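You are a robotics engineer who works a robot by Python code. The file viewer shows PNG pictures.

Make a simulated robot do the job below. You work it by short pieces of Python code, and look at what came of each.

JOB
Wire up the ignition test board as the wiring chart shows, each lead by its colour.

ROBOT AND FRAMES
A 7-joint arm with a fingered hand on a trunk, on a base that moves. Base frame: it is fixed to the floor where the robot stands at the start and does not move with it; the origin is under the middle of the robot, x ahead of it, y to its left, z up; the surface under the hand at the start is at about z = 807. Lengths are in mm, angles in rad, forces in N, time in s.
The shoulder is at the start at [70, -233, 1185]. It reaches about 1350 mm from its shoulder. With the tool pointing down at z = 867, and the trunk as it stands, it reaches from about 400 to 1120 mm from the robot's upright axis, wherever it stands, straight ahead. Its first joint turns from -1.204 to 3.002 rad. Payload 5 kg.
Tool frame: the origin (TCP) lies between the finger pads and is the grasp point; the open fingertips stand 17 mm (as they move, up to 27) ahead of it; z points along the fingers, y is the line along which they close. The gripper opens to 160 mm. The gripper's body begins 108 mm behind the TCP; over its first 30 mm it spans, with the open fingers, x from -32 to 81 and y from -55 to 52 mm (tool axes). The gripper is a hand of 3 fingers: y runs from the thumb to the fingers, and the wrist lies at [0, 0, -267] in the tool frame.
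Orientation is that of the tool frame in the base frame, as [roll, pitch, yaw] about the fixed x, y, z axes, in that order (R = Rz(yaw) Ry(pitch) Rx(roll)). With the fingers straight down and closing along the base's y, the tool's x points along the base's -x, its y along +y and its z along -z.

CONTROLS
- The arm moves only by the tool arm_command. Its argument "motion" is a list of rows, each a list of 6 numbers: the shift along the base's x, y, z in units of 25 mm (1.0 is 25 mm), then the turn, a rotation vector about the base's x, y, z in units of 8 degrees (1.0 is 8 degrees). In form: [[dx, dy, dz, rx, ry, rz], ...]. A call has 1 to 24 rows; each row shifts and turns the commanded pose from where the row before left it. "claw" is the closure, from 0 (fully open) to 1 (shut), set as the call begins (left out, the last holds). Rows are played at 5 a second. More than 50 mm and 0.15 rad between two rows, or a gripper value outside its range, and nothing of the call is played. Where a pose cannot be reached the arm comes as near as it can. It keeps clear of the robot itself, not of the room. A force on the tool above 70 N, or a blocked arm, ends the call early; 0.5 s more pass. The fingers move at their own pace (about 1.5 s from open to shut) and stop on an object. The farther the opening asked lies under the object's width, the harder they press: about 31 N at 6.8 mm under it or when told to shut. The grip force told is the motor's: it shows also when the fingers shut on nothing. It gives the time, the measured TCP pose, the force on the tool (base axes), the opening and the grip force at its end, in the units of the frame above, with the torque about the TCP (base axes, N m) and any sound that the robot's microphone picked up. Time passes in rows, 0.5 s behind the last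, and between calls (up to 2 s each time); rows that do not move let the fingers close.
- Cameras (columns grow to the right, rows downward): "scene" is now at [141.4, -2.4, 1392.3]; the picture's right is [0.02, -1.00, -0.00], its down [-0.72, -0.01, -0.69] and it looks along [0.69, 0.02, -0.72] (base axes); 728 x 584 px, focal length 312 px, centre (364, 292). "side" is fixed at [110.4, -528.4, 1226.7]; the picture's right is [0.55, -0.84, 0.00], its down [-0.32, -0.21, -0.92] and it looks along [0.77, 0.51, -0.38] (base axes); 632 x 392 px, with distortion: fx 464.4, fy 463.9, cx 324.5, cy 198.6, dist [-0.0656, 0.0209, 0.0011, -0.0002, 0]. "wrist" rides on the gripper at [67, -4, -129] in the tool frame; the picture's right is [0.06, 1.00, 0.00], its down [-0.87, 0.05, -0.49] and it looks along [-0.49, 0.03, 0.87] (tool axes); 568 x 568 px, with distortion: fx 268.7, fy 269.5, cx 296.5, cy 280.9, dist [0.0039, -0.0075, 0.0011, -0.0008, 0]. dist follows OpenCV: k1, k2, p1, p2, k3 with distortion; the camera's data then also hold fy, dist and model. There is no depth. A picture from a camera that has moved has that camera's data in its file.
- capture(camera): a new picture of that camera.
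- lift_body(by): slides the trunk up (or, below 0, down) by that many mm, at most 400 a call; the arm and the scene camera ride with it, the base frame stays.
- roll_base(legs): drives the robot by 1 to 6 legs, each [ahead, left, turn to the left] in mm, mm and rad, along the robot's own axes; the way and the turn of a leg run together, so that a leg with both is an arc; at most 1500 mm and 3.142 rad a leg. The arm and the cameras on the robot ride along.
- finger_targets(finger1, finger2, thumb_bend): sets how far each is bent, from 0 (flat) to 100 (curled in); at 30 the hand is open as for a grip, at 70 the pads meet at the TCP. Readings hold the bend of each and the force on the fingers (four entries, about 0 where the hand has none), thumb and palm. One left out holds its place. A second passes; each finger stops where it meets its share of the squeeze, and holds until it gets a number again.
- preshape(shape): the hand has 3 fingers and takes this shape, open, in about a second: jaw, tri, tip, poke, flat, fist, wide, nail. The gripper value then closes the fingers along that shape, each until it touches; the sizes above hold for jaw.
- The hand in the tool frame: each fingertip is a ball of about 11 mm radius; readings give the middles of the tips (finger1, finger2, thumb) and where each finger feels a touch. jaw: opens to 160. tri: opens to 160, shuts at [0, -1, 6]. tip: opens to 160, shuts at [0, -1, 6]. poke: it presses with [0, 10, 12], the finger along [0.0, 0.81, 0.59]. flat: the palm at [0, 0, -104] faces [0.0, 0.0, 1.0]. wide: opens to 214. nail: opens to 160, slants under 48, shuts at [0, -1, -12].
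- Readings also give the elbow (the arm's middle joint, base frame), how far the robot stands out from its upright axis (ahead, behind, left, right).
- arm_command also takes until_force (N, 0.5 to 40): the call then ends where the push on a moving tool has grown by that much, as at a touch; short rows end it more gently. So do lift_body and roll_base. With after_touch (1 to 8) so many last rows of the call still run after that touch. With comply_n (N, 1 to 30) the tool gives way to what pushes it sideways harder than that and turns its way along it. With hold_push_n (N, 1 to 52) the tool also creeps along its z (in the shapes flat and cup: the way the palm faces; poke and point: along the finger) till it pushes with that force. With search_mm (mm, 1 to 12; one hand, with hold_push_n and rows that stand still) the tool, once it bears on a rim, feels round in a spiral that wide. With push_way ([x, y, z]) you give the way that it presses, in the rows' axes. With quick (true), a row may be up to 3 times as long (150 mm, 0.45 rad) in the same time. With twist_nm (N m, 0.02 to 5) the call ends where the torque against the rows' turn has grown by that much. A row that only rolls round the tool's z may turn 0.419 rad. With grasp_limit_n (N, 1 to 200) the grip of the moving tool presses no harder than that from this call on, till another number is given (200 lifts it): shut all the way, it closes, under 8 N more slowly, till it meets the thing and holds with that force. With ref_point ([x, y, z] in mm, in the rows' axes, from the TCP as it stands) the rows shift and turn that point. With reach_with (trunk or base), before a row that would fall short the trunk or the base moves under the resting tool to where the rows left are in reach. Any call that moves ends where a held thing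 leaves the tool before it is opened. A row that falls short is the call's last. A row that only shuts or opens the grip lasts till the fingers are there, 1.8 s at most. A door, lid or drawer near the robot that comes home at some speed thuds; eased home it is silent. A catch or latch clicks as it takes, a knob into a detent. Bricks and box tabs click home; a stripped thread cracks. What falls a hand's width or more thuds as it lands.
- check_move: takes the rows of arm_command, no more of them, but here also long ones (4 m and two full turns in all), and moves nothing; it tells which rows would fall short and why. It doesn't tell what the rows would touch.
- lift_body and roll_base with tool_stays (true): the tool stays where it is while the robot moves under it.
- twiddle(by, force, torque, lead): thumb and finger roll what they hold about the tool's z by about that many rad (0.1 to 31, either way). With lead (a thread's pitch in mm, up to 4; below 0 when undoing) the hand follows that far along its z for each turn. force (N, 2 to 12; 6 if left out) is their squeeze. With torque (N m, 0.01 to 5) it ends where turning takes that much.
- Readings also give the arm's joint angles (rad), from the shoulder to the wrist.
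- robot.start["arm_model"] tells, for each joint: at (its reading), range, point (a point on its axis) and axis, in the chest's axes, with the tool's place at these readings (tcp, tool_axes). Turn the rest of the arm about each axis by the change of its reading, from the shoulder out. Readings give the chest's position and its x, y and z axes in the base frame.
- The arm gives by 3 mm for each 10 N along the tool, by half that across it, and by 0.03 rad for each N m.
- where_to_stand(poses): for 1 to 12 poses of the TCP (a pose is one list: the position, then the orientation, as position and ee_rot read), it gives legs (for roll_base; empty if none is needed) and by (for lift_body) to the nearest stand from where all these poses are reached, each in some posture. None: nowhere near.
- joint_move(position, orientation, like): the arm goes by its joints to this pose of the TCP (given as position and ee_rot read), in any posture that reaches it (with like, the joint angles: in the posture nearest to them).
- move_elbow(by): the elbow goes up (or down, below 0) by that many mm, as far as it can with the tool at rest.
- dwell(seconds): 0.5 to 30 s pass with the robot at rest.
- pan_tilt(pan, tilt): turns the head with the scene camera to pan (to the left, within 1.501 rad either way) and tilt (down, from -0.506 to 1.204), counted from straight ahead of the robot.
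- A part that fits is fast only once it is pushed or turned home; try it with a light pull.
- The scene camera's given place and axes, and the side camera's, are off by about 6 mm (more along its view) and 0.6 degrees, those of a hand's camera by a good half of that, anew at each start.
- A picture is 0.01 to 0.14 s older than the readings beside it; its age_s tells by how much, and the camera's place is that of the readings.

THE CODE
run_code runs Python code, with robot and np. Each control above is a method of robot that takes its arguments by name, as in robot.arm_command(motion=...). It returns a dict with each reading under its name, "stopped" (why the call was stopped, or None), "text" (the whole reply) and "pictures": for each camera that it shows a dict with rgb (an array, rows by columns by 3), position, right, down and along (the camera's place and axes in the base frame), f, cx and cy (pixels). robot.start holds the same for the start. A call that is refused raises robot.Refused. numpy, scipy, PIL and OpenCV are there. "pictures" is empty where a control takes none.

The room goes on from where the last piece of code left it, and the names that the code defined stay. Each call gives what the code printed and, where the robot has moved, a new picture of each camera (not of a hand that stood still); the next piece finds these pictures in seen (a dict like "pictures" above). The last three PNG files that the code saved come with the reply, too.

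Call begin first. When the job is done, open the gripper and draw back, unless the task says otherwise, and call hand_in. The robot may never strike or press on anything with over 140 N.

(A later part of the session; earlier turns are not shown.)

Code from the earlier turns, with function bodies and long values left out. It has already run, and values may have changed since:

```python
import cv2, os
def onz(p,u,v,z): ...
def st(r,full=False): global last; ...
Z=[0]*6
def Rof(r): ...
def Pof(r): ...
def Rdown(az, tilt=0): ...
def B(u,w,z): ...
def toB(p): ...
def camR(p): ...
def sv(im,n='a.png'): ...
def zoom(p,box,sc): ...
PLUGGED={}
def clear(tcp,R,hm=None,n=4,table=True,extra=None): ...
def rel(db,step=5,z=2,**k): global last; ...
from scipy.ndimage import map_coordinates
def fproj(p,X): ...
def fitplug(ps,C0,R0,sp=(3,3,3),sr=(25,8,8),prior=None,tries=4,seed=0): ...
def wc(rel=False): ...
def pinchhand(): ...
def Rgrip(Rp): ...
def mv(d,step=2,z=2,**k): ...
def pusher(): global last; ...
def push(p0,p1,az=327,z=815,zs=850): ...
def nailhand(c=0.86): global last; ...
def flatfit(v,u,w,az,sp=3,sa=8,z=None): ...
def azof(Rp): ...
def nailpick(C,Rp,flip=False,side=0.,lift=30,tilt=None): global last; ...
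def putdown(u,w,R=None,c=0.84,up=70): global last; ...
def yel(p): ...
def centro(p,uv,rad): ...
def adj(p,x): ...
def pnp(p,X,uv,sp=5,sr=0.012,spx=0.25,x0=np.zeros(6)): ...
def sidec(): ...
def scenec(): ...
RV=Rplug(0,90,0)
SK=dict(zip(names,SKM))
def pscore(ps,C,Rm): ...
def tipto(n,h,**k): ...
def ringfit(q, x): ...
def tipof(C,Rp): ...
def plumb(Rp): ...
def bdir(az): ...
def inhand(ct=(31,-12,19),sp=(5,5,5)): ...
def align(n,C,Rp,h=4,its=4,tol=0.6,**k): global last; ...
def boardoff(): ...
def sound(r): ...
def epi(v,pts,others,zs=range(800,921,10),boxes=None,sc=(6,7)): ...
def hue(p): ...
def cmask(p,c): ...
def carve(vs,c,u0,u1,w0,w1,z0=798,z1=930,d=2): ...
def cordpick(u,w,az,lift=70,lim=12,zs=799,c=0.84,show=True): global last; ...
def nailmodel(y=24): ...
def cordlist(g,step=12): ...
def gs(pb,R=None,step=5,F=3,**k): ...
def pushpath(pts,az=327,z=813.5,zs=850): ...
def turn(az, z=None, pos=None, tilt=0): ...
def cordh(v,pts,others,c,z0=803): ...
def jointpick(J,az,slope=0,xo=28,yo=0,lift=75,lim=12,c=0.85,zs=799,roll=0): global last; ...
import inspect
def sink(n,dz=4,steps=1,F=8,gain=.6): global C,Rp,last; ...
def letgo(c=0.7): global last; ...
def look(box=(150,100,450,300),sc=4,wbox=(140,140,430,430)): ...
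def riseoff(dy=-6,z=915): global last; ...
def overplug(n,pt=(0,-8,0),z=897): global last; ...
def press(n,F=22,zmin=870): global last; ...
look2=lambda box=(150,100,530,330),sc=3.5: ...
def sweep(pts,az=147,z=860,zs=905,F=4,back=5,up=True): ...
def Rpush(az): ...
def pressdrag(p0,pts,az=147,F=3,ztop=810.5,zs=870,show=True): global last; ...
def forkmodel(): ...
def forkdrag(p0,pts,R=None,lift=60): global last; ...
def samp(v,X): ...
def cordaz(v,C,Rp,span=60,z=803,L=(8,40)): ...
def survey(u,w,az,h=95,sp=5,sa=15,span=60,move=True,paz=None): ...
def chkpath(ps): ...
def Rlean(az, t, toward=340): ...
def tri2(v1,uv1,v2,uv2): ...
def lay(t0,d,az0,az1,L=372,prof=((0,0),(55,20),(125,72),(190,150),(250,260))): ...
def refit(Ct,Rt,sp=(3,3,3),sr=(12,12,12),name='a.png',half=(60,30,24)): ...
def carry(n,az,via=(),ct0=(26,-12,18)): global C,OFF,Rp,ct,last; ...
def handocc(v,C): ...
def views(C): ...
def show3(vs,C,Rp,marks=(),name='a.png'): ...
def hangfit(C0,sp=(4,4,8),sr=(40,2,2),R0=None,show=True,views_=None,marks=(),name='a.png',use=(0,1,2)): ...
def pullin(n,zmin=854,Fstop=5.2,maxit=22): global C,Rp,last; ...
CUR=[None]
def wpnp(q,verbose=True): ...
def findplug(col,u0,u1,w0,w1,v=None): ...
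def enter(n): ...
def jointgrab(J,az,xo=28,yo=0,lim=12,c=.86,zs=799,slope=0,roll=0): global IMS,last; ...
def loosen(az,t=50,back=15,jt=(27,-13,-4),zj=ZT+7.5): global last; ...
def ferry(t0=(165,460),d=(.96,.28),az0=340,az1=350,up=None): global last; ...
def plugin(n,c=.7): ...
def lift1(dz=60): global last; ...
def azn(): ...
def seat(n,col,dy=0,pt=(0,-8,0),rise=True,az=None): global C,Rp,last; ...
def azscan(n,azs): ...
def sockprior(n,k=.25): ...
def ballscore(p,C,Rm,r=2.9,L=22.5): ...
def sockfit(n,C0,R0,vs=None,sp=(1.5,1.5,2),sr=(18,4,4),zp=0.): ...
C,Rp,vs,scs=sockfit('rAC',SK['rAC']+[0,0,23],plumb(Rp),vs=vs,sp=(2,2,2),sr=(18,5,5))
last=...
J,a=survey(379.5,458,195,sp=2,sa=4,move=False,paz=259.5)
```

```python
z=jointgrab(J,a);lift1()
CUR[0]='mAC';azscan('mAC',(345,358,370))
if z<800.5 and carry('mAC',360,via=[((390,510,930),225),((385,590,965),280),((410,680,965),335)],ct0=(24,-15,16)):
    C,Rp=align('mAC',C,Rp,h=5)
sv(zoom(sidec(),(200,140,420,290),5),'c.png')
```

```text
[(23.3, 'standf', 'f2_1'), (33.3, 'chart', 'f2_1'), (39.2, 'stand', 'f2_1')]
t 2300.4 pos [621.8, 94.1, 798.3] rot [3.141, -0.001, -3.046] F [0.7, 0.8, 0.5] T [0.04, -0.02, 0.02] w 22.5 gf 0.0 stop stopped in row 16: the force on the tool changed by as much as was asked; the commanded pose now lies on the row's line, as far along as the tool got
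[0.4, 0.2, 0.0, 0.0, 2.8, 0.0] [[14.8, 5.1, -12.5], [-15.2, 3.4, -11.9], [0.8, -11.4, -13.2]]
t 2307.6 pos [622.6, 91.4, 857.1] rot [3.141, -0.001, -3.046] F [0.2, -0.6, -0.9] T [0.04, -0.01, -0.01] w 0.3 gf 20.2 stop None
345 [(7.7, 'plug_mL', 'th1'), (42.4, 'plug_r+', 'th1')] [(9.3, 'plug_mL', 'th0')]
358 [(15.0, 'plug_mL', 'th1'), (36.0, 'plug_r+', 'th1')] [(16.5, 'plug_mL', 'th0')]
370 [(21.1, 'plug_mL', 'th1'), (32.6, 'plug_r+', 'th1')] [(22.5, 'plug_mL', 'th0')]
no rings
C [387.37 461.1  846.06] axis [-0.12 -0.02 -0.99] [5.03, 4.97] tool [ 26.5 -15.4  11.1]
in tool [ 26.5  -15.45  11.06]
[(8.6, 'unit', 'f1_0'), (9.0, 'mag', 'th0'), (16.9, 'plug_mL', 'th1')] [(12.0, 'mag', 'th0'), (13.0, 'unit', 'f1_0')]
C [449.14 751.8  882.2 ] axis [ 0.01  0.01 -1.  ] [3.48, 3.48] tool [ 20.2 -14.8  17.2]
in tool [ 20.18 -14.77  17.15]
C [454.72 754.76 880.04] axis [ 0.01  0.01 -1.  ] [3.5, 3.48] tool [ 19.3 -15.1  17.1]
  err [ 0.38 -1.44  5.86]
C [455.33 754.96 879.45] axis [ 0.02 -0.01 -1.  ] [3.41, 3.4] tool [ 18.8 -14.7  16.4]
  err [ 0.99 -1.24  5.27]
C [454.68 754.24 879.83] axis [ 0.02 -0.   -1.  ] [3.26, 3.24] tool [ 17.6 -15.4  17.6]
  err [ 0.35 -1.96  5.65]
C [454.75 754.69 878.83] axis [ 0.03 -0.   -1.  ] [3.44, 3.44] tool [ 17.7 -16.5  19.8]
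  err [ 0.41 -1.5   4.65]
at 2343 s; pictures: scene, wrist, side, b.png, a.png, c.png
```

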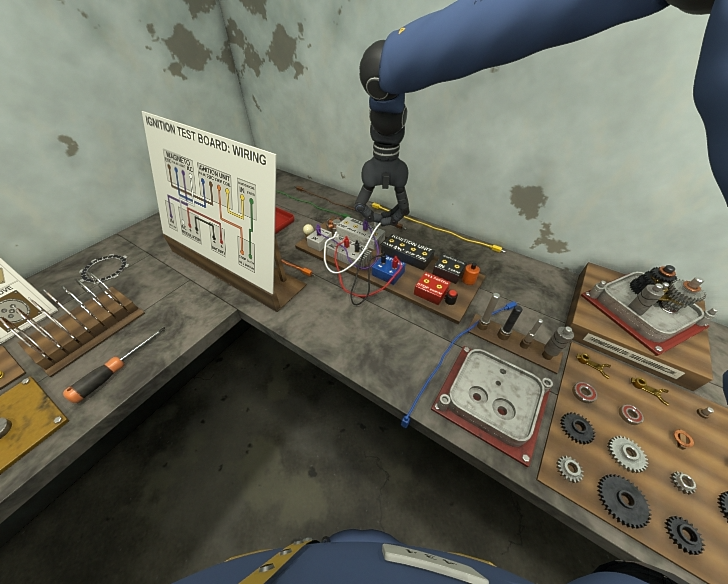

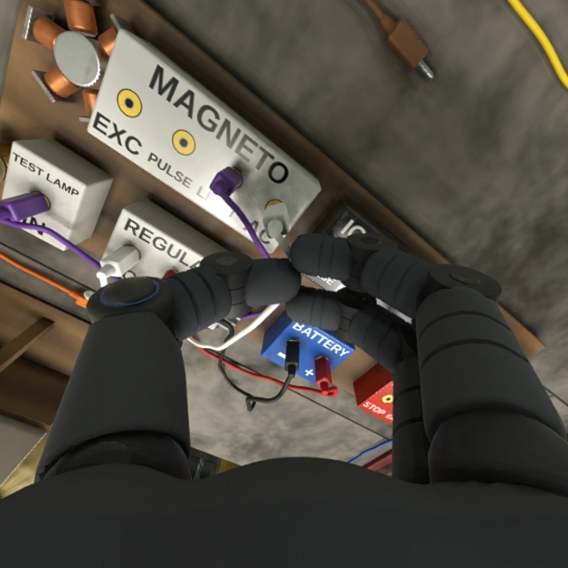

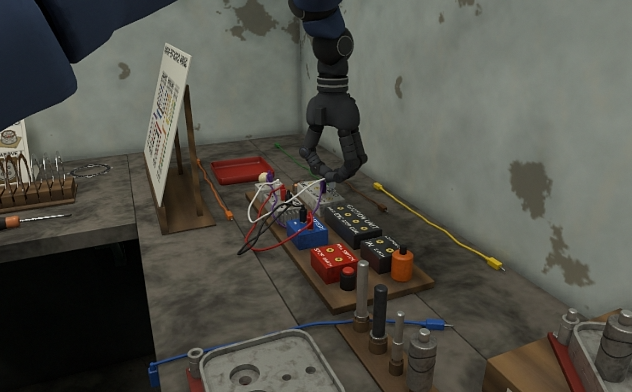

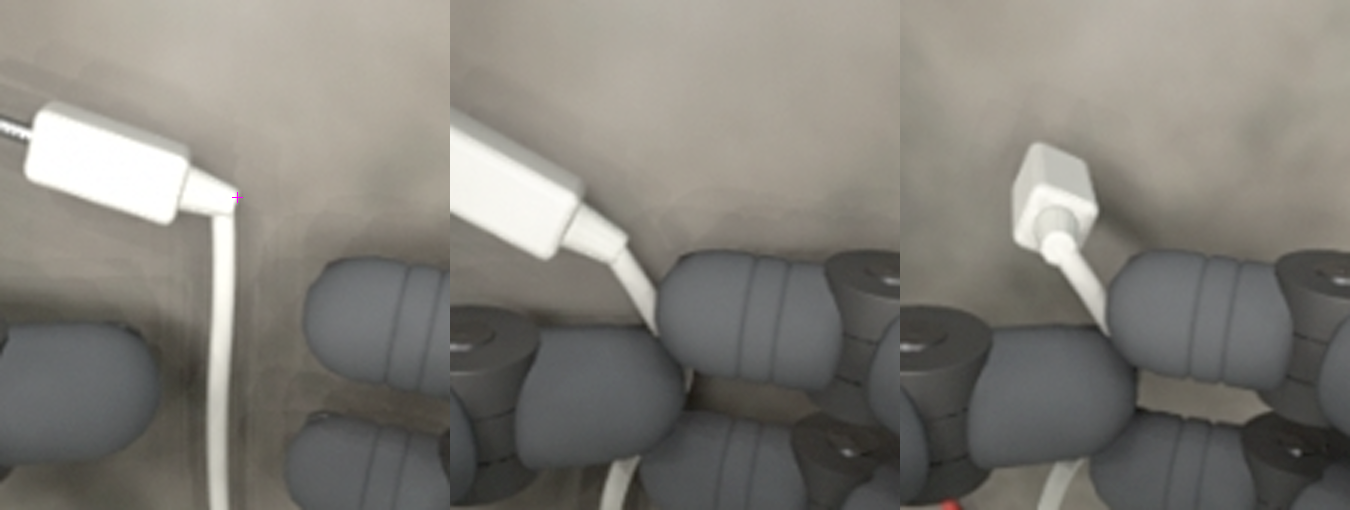

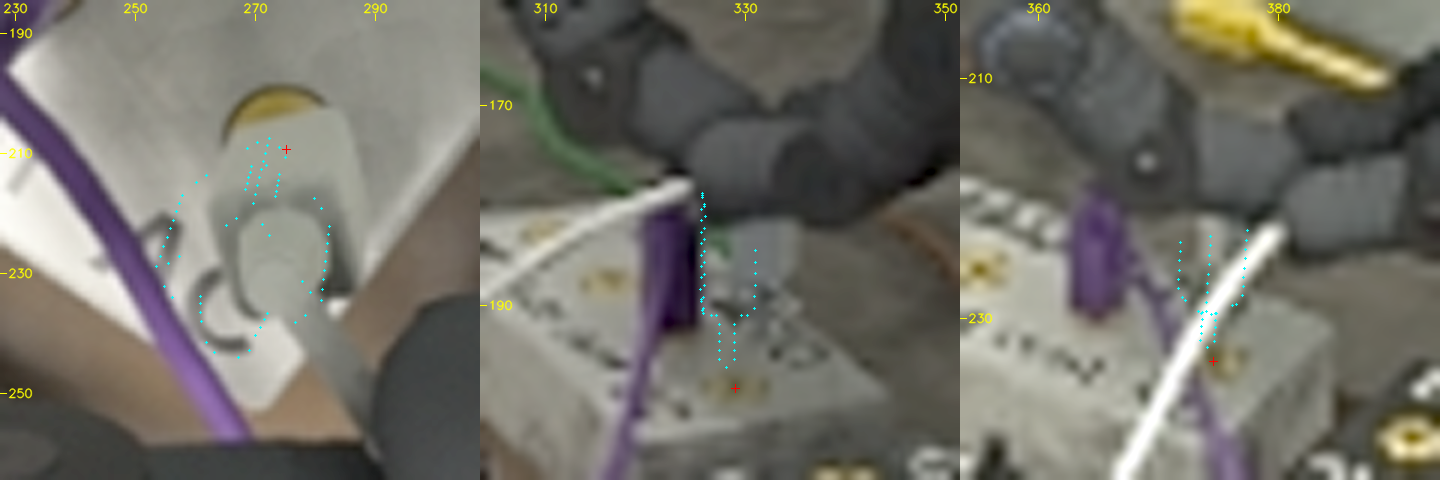

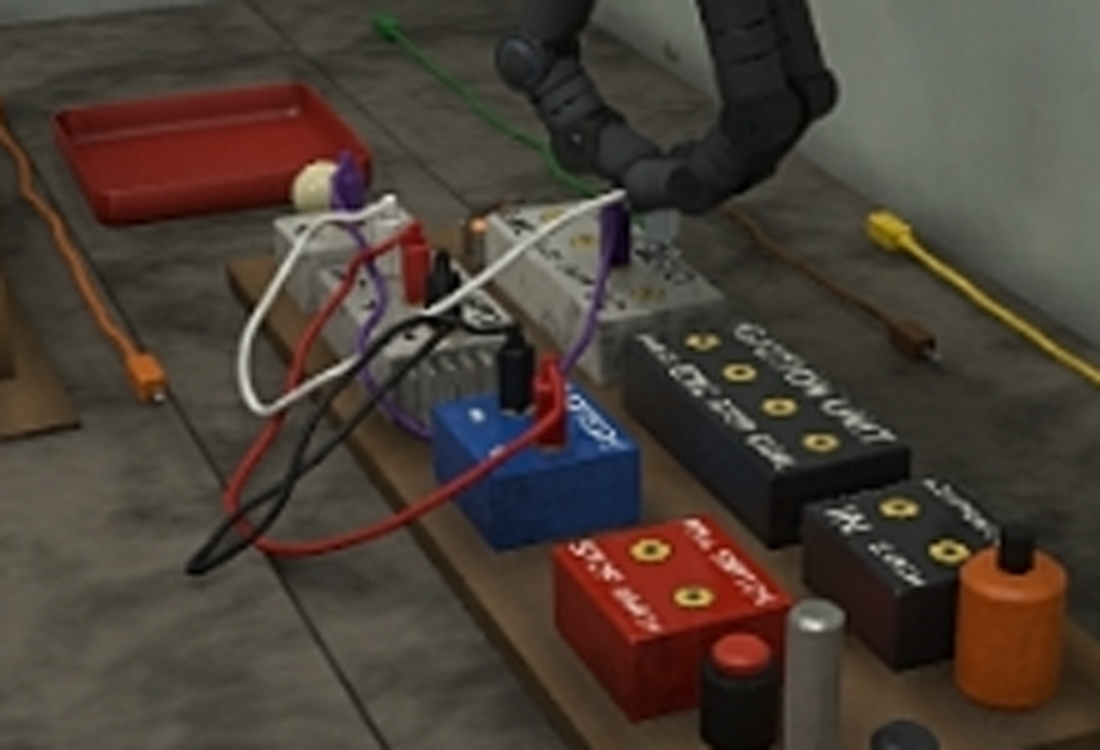

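```python
def hang2(C0,R0=None,sp=(1,1,.7),marks=(),vs=None,show=True):
    vs=vs or views(C0)
    C,Rp,scs=fitplug(vs,C0,RV if R0 is None else plumb(R0),sp=sp,sr=(40 if R0 is None else 15,.4,.4),tries=3,prior=lambda C,Rm:-.15*ballscore(vs[0],C,Rm)+.03*(((C-C0)/np.array(sp))**2).sum(1))
    print('C',toB(C),'axis',toB(Rp[:,0]),scs,'tool',np.round(Rof(last).T@(C-Pof(last)),1))
    if show: show3([dict(vs[0],rgb=vs[0]['rgb'])]+vs[1:],C,Rp,list(marks)+[C-Rp[:,0]*22.5])
    return C,Rp,vs
vs=views(C);z=Pof(last)[2]-12
C0=onz(vs[0],274.5,230.5,z+22.5)-[0,0,22.5];print(toB(C0))
C,Rp,vs=hang2(C0,marks=[SK['mAC']],vs=vs)
im=zoom(vs[0],(245,185,305,255),12).astype(float);sv(np.clip((im-90)*2.6,0,255).astype(np.uint8),'b.png')
```

```text
[454.42 764.34 886.6 ]
C [454.27 762.42 885.75] axis [-0. -0. -1.] [3.86, 3.86, 3.85] tool [ 23.9 -11.9  12.9]
at 2343 s; pictures: a.png, b.png
```

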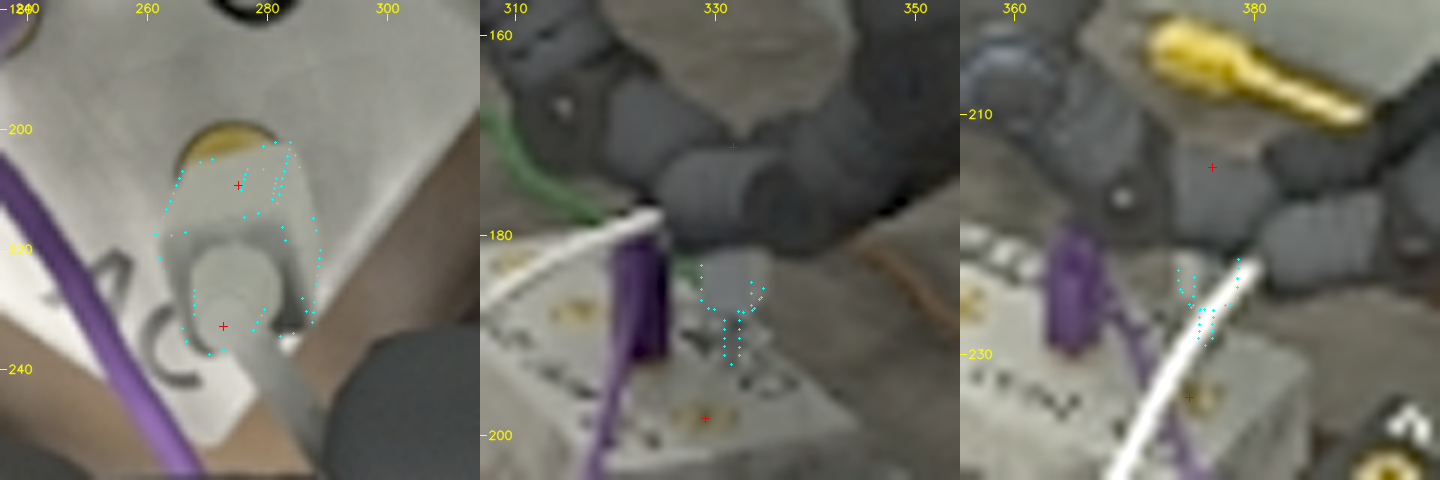

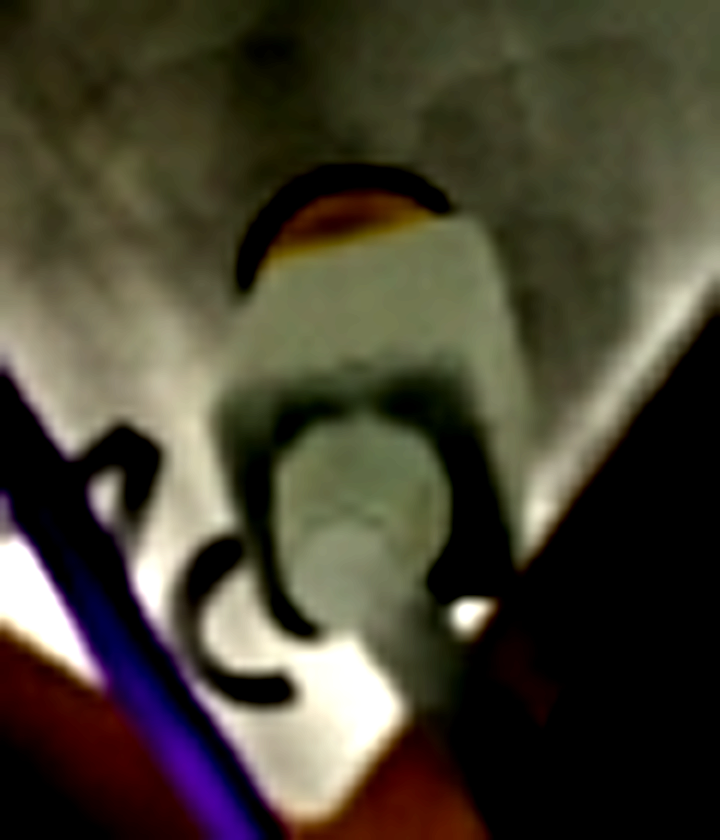

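```python
def align2(n,v0,h=5,its=5,tol=.6):
    global C,Rp,last
    cc=camR(v0).T@(C-v0['position'])
    for i in range(its):
        d=SK[n]+[0,0,h+26.5]-C
        if i>0:
            if np.linalg.norm(d[:2])<tol: break
            d*=.65
            if -3<d[2]<1: d[2]=0
        mv(d,step=2,z=6);vs=views(C+d);C0=vs[0]['position']+camR(vs[0])@cc
        C,Rp,vs=hang2(C0,Rp,sp=(.6,.6,.5),marks=[SK[n]],vs=vs);print('  err',toB(C-SK[n]-[0,0,26.5]))
    return vs
print(np.round(camR(vs[0]).T@camR(vs[0]),2)[0],np.round(camR(vs[0])[:,2]-vs[0]['along'],3))
vs=align2('mAC',vs[0])
```

```text
[1. 0. 0.] [ 0.  0. -0.]
C [454.11 756.98 878.27] axis [-0.01  0.   -1.  ] [3.73, 3.73, 3.73] tool [ 22.5 -11.9  12.4]
  err [-0.23  0.78  4.09]
C [454.3  756.95 878.48] axis [-0.    0.01 -1.  ] [3.6, 3.6, 3.6] tool [ 22.6 -12.   12.6]
  err [-0.04  0.75  4.31]
C [454.54 755.37 878.72] axis [ 0.  0. -1.] [4.08, 4.08, 4.08] tool [ 23.2 -12.5  12.5]
  err [ 0.21 -0.83  4.55]
C [454.36 757.19 878.01] axis [-0.    0.01 -1.  ] [3.68, 3.68, 3.67] tool [ 23.7 -11.7  12.7]
  err [0.02 0.99 3.84]
C [453.81 756.47 877.96] axis [-0.01 -0.01 -1.  ] [3.85, 3.85, 3.84] tool [ 23.6 -11.1  11.9]
  err [-0.52  0.27  3.78]
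at 2354 s; pictures: scene, wrist, side, a.png
```

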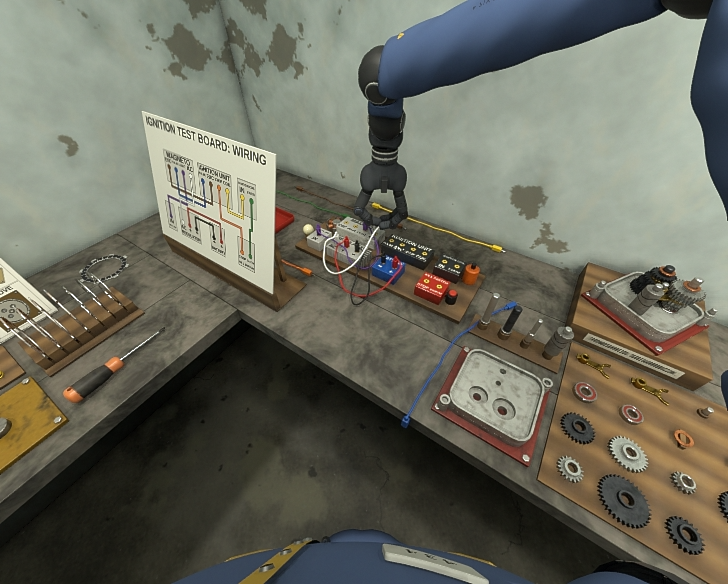

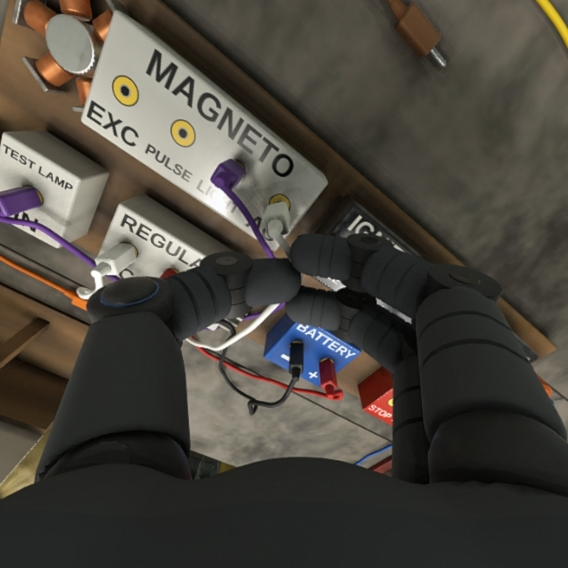

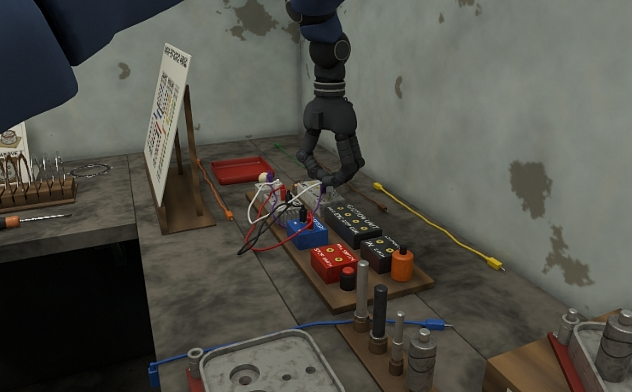

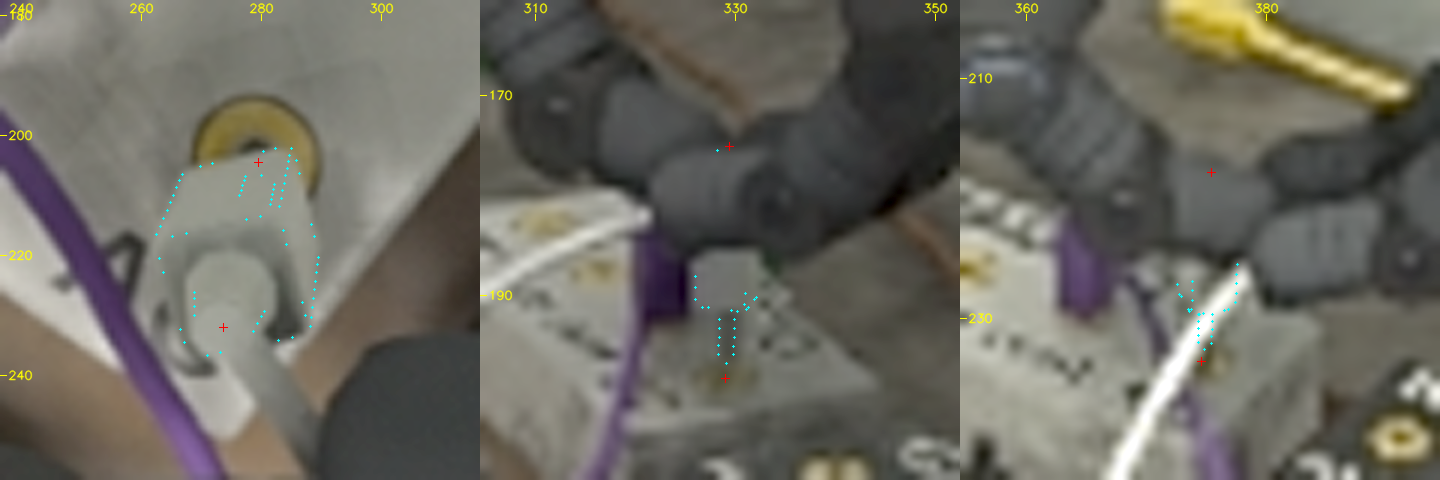

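```python
def enter2(n,dz=9):
    global C,Rp,last
    e=SK[n]-C;e[2]=0;e*=.5
    last=robot.arm_command(motion=[[*map(float,e/25),-.06,0,0,0]]+[[0,0,-(dz-1.5)/4/25,0,0,0]]*4+[Z]*4,until_force=4)
    C0=SK[n]+[0,0,25.2];vs=views(C0)
    C,Rp,scs=fitplug(vs,C0,plumb(Rp),sp=(1.2,1.2,.8),sr=(15,3,3),tries=3,prior=lambda C,Rm:-.15*ballscore(vs[0],C,Rm)+.03*(((C-C0)/np.array([1.2,1.2,.8]))**2).sum(1))
    top=C-Rp[:,0]*22.5;tip=C+Rp[:,0]*26.5;print('z',Pof(last)[2],'top',toB(top-SK[n])[:2],'tip',toB(tip-SK[n]),scs);show3(vs,C,Rp,[SK[n],top])
    e=tip-SK[n];return np.linalg.norm(e[:2])<1.6 and e[2]<-.4
print(enter2('mAC'))
```

```text
Traceback (most recent call last):
  File "code155", line 9, in <module>
    print(enter2('mAC'))
          ~~~~~~^^^^^^^
  File "code155", line 4, in enter2
    last=robot.arm_command(motion=[[*map(float,e/25),-.06,0,0,0]]+[[0,0,-(dz-1.5)/4/25,0,0,0]]*4+[Z]*4,until_force=4)
Refused: a row must be a list of 6 entries
at 2354 s; pictures: none, as the robot has not moved
```

```python
exec(inspect.getsource(enter2).replace("map(float,e/25)","map(float,e[:2]/25)")) if False else None
def enter2(n,dz=9):
    global C,Rp,last
    e=SK[n]-C;e[2]=0;e*=.5
    last=robot.arm_command(motion=[[*map(float,e[:2]/25),-.06,0,0,0]]+[[0,0,-(dz-1.5)/4/25,0,0,0]]*4+[Z]*4,until_force=4)
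    C0=SK[n]+[0,0,25.2];vs=views(C0)
    C,Rp,scs=fitplug(vs,C0,plumb(Rp),sp=(1.2,1.2,.8),sr=(15,3,3),tries=3,prior=lambda C,Rm:-.15*ballscore(vs[0],C,Rm)+.03*(((C-C0)/np.array([1.2,1.2,.8]))**2).sum(1))
    top=C-Rp[:,0]*22.5;tip=C+Rp[:,0]*26.5;print('z',Pof(last)[2],'top',toB(top-SK[n])[:2],'tip',toB(tip-SK[n]),scs);show3(vs,C,Rp,[SK[n],top])
    e=tip-SK[n];return np.linalg.norm(e[:2])<1.6 and e[2]<-.4
print(enter2('mAC'))
```

```text
z 881.9 top [ 0.08 -2.85] tip [ 1.81  1.45 -1.78] [3.92, 3.81, 3.81]
False
at 2356 s; pictures: scene, wrist, side, a.png
```

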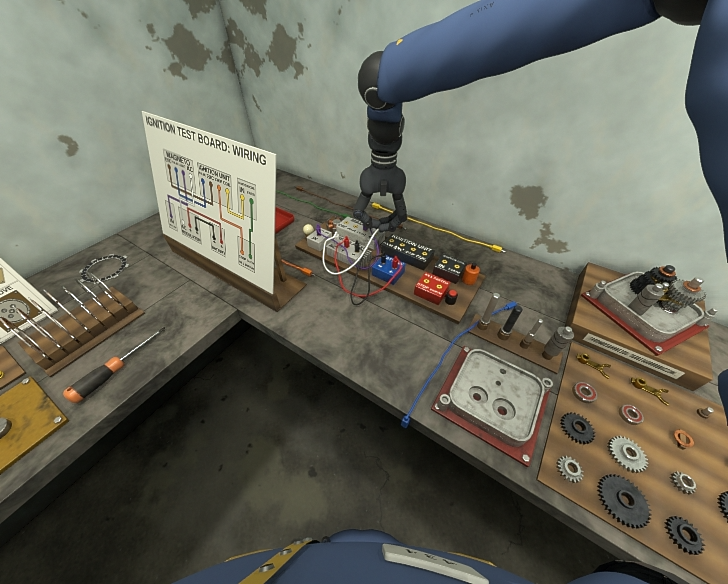

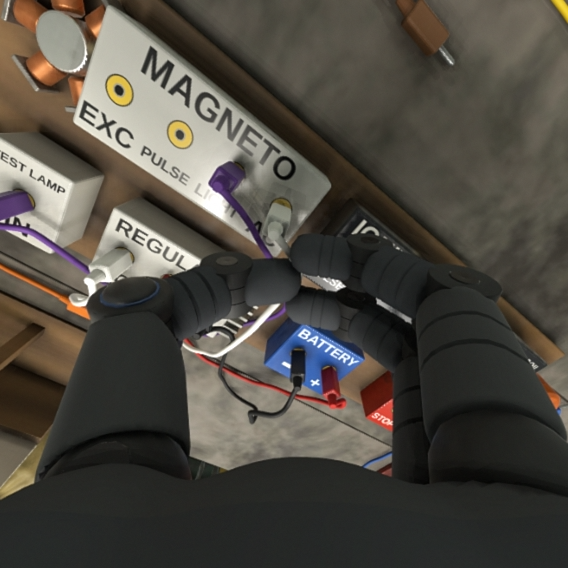

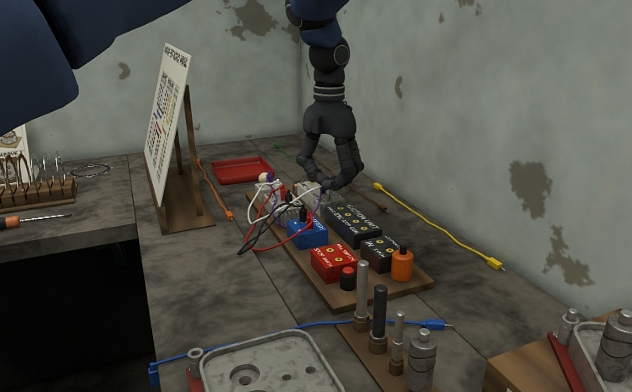

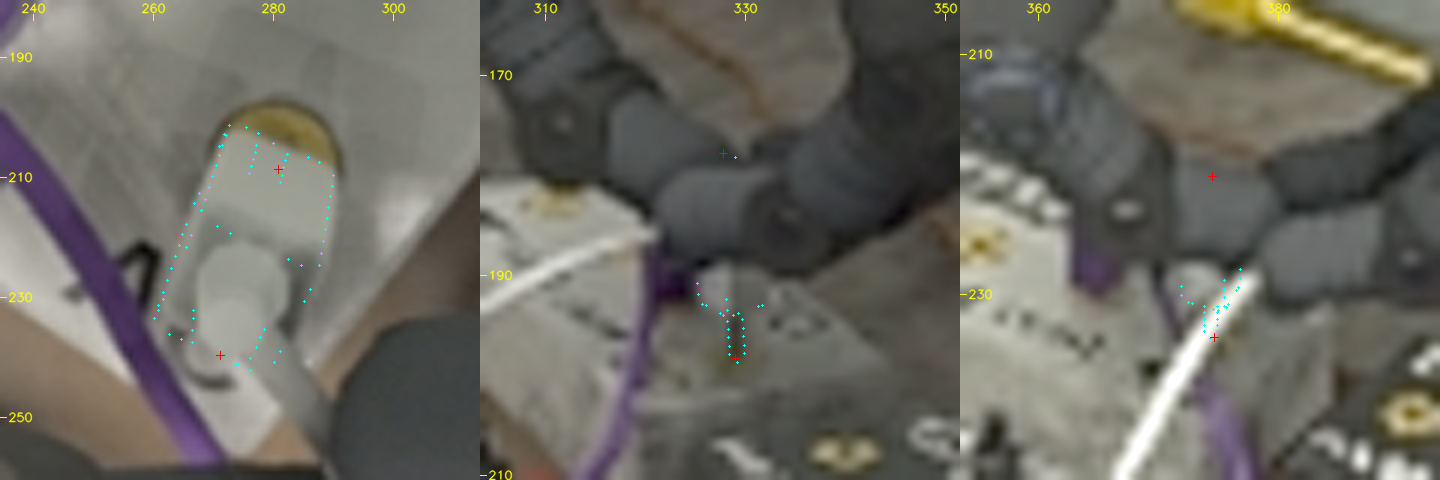

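```python
C,Rp,vs,scs=sockfit('mAC',SK['mAC']+[0,0,25],plumb(Rp),sp=(1,1,1),sr=(10,2,2));print(toB(C-Rp[:,0]*22.5-SK['mAC']),scs);show3(vs,C,Rp,[SK['mAC'],C-Rp[:,0]*22.5],'b.png')
print(pullin('mAC',maxit=3))
```

```text
[ 0.08 -3.   46.78] [3.78, 3.78]
z 880.7 F [0.3 0.  0.7] top [-0.6 -4.2] tip [ 0.2  1.  -6.6] 3.4 
z 878.9 F [-0.1  0.1  0.6] top [-0.8 -4.4] tip [ 0.5  1.  -7.8] 3.13 
z 877.2 F [-0.2 -0.1  0.2] top [-1.  -4.8] tip [  0.5   1.5 -14.2] 3.19 
(np.float64(14.204370510268745), np.float64(0.24))
at 2359 s; pictures: scene, wrist, side, b.png, a.png
```

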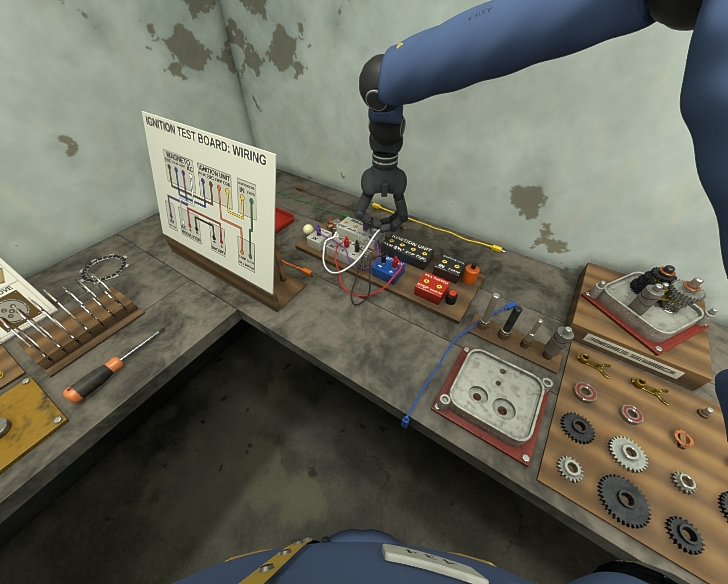

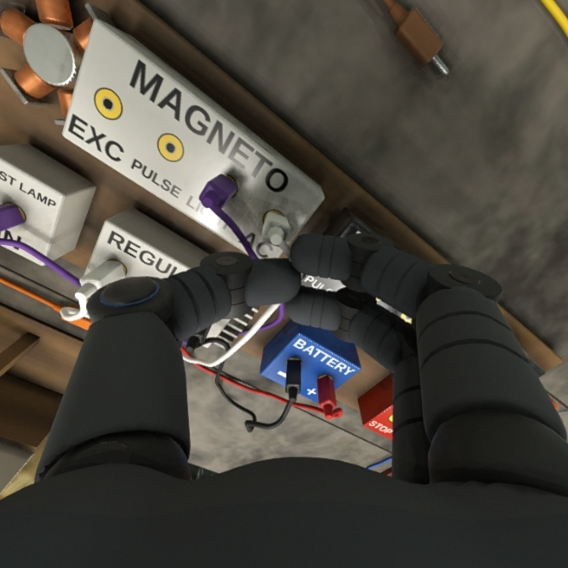

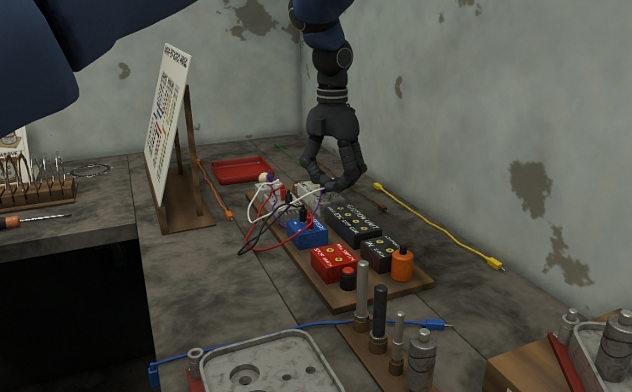

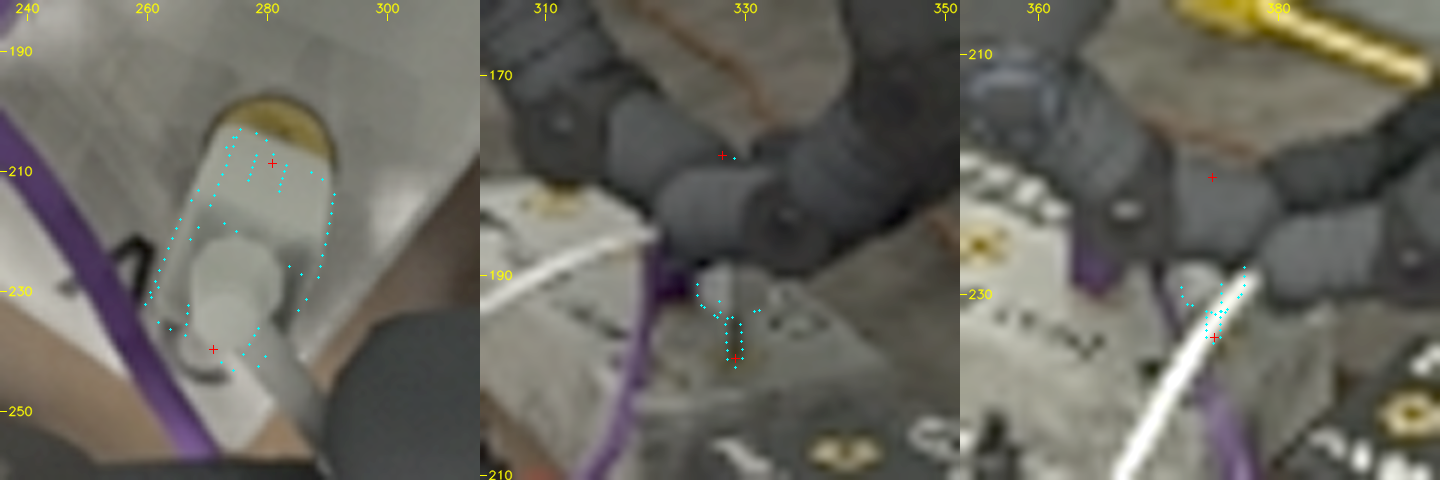

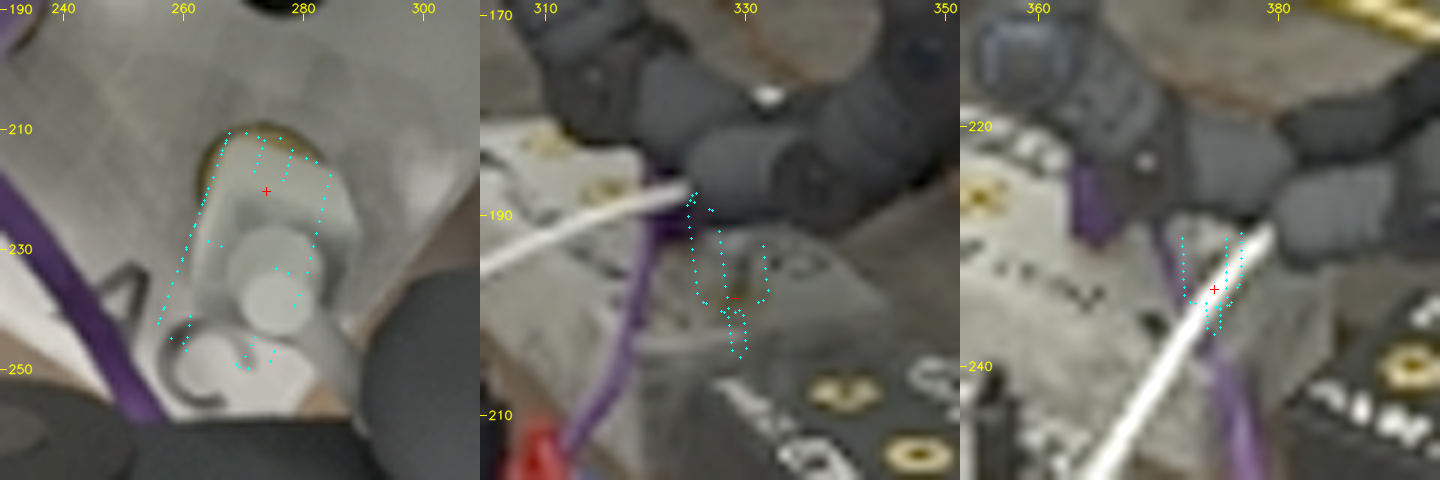

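```python
def patch(v,uv,r=7.5,sc=4):
    g=np.arange(-r,r+.01,1/2);U,V=np.meshgrid(g,g);k=U**2+V**2<=r*r
    im=v['rgb'].astype(float).mean(2);return map_coordinates(im,[uv[1]+V[k],uv[0]+U[k]],order=1)
def track(v,uv,T,rad=4):
    best=(-9,None)
    for du in np.arange(-rad,rad+.1,.33):
        for dv in np.arange(-rad+1,rad+3.1,.33):
            p=patch(v,(uv[0]+du,uv[1]+dv));c=np.corrcoef(p,T)[0,1]
            if c>best[0]:best=(c,np.array([uv[0]+du,uv[1]+dv]))
    return best
def trackpull(n,uv,v,steps=4,Fstop=5.2,f0=0):
    global last
    ims=[];f=np.array([0,0,f0]);T=patch(v,uv)
    for k in range(steps):
        dep=1.5+1.1*max(f[2]-1,0);top=onz(v,*uv,SK[n][2]+49-dep);e=SK[n]-top;e[2]=0;en=np.linalg.norm(e);z=Pof(last)[2]
        d=e*.7
        if np.linalg.norm(d)>3:d*=3/np.linalg.norm(d)
        dz=(3 if z>872 else 2.5) if en<3 else (1.5 if en<5 else 0)
        if z<880 and z>862 and en<3.5: d=d+Rof(last)[:,0]*.9
        d[2]=-dz
        last=robot.arm_command(motion=[[*map(float,d/2/25),0,0,0]]*2+[Z]*3,until_force=9)
        f=np.array(last['mean force'] if last.get('mean force') is not None else last['force'])
        v=wpnp(wc(),False);c,uv=track(v,uv,T);T=patch(v,uv)
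        dep=1.5+1.1*max(f[2]-1,0);top=onz(v,*uv,SK[n][2]+49-dep)
        print('z %.1f'%Pof(last)[2],'F',np.round(toB(f),1),'top',np.round(toB(top-SK[n])[:2],1),'uv',uv,'ncc %.2f'%c)
        im=zoom(v,(252,195,302,280),6)
        for p,col in((uv,(255,0,0)),(fproj(v,SK[n]+[0,0,49-dep]),(0,255,0))): cv2.drawMarker(im,(int((p[0]+.5-252)*6),int((p[1]+.5-195)*6)),col,0,11)
        ims.append(im)
        if last['stopped'] or f[2]>Fstop or c<.6 or Pof(last)[2]<854: break
    sv(np.hstack(ims[-6:]),'a.png');return uv,v,f[2]
v=wpnp(wc(),False);print(toB(onz(v,275.7,238.5,SK['mAC'][2]+47.5)-SK['mAC']))
uv,v,f=trackpull('mAC',np.array([275.7,238.7]),v,steps=4)
```

```text
[-0.07  8.17 47.5 ]
z 877.4 F [-0.1 -0.4  0.8] top [-0.1  5.1] uv [275.33 238.34] ncc 0.89
z 876.2 F [-0.2 -0.   0.7] top [-0.3  2.4] uv [274.96 239.3 ] ncc 0.96
z 873.5 F [-0.3  0.5  0.9] top [-0.5  0.3] uv [275.58 243.56] ncc 0.87
z 870.6 F [-0.1 -0.2  1.8] top [-2.  -0.4] uv [277.52 249.47] ncc 0.97
at 2364 s; pictures: scene, wrist, side, a.png
```

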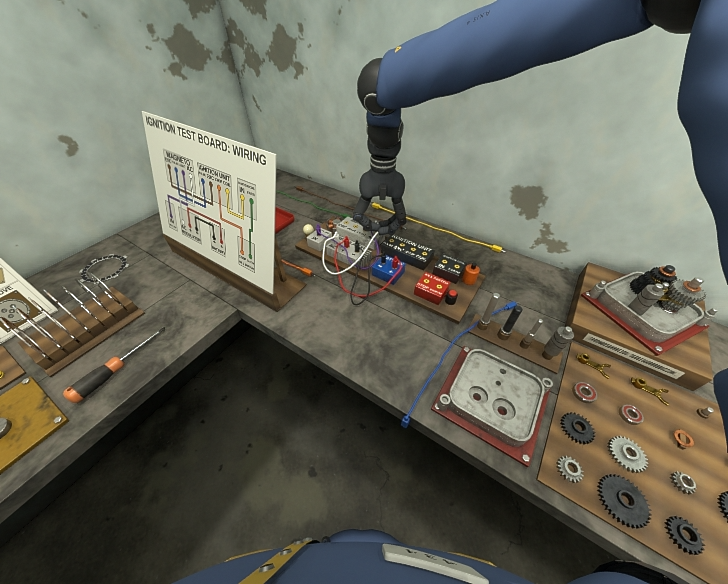

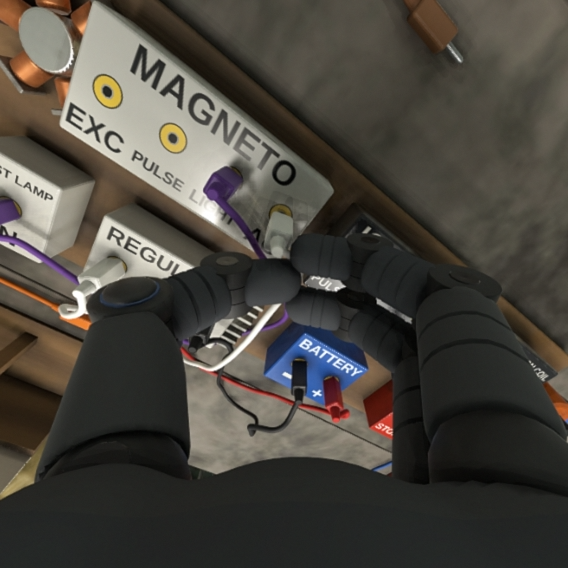

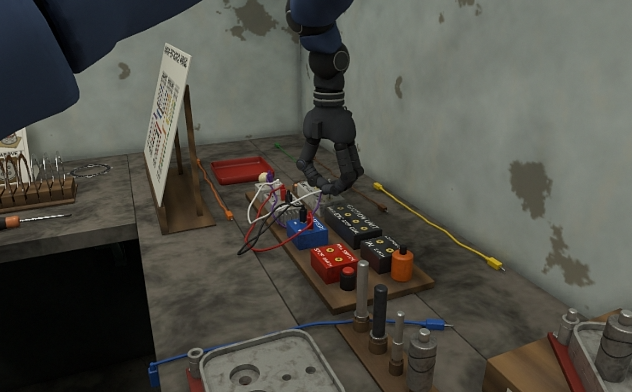

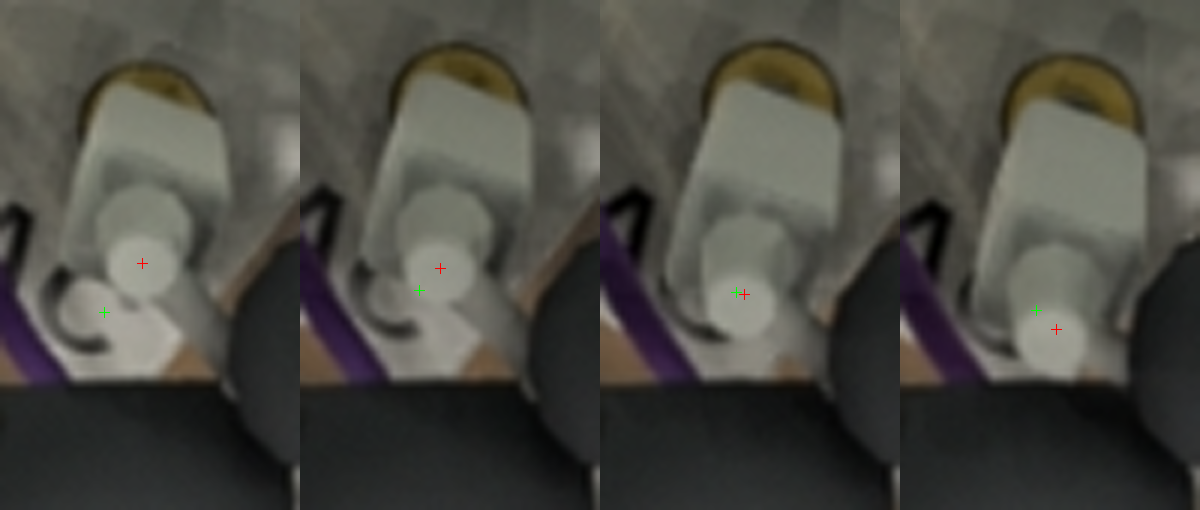

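```python
import inspect,time
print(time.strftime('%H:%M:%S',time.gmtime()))
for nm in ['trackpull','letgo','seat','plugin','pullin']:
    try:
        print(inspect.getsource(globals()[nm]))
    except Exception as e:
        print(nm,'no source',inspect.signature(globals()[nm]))
print(uv,f)
st()
```

```text
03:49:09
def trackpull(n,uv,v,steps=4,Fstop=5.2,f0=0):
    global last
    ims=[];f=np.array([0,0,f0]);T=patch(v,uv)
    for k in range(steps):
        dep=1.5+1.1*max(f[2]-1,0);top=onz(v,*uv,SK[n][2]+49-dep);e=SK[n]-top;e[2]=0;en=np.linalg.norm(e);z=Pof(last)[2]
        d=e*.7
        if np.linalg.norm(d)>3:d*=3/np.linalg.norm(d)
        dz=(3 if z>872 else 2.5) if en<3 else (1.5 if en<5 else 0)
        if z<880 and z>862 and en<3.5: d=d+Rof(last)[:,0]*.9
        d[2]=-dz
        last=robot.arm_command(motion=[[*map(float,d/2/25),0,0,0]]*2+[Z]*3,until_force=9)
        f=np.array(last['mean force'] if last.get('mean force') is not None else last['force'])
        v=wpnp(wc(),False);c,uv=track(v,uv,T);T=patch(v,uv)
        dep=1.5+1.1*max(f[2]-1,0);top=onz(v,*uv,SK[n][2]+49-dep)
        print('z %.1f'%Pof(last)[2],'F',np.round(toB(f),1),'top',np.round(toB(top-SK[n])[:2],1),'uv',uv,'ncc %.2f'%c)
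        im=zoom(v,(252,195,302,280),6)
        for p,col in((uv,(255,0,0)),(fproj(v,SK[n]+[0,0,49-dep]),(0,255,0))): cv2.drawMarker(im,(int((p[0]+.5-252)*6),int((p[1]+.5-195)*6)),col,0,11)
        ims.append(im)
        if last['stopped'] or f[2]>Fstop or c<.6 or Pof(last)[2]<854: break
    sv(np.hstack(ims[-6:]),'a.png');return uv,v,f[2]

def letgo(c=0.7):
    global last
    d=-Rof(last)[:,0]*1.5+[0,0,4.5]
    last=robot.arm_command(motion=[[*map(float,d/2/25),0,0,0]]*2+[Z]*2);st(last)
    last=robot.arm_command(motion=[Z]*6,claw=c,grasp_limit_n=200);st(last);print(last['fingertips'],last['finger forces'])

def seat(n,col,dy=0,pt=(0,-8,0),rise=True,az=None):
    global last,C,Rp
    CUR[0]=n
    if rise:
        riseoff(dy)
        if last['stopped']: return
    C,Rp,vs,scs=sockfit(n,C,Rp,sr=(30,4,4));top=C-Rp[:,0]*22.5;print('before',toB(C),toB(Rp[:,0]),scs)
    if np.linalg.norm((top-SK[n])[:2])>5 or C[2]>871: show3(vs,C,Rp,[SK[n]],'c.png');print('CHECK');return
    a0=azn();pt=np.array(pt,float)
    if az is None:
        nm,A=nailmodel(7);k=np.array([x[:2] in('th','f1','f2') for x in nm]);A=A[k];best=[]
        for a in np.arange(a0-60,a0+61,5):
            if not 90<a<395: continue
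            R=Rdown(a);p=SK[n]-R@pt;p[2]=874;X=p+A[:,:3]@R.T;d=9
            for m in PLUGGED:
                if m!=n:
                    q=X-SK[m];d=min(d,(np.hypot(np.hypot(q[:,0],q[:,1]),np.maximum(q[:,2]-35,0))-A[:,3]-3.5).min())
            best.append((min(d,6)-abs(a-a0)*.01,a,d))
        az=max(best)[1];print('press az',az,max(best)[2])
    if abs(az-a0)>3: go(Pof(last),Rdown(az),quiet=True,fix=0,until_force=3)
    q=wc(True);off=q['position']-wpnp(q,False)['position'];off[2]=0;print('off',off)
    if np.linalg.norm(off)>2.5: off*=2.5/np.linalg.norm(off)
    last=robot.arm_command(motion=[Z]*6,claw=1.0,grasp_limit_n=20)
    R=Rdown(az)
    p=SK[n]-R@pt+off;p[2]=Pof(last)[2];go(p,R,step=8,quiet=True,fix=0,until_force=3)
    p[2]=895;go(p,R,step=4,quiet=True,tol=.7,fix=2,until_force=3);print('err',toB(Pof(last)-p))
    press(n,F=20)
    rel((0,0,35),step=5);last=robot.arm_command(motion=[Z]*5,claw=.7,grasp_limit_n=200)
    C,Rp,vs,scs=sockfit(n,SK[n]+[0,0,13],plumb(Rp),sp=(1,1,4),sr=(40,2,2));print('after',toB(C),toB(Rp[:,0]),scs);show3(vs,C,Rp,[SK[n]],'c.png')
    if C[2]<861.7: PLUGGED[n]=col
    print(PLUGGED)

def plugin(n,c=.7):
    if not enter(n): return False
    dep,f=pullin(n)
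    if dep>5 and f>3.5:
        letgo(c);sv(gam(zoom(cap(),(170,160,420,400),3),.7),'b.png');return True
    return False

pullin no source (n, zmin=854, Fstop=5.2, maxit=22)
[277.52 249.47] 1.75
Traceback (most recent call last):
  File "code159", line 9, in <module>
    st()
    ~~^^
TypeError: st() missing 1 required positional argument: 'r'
at 2364 s; pictures: none, as the robot has not moved
```

```python
uv=np.array([276.5,251.7])
uv,v,f=trackpull('mAC',uv,v,6,6.0,f)
st(last)
```

```text
z 869.4 F [ 0.1 -0.4  1.8] top [-0.5 -0.4] uv [276.79 255.63] ncc 0.86
z 866.8 F [-0.4  0.1  3.1] top [0.2 0.6] uv [277.41 257.91] ncc 0.98
z 864.0 F [-0.   0.1  2.9] top [-0.1  2.1] uv [277.37 258.54] ncc 1.00
z 862.7 F [-0.7  0.4  4.2] top [1.2 0.8] uv [277.  259.5] ncc 0.99
z 862.2 F [ 0.  -0.1  5.2] top [-0.2  1.2] uv [277.95 260.79] ncc 0.99
z 859.7 F [-1.1 -0.2  7.3] top [-0.9 -0.2] uv [278.57 263.07] ncc 0.99
t 2371.6 pos [864.3, -39.8, 859.7] rot [-3.136, -0.001, 0.0] F [-0.8, 0.5, 7.3] T [0.05, -0.1, -0.01] w 0.3 gf 19.9 stop None
at 2372 s; pictures: scene, wrist, side, a.png
```

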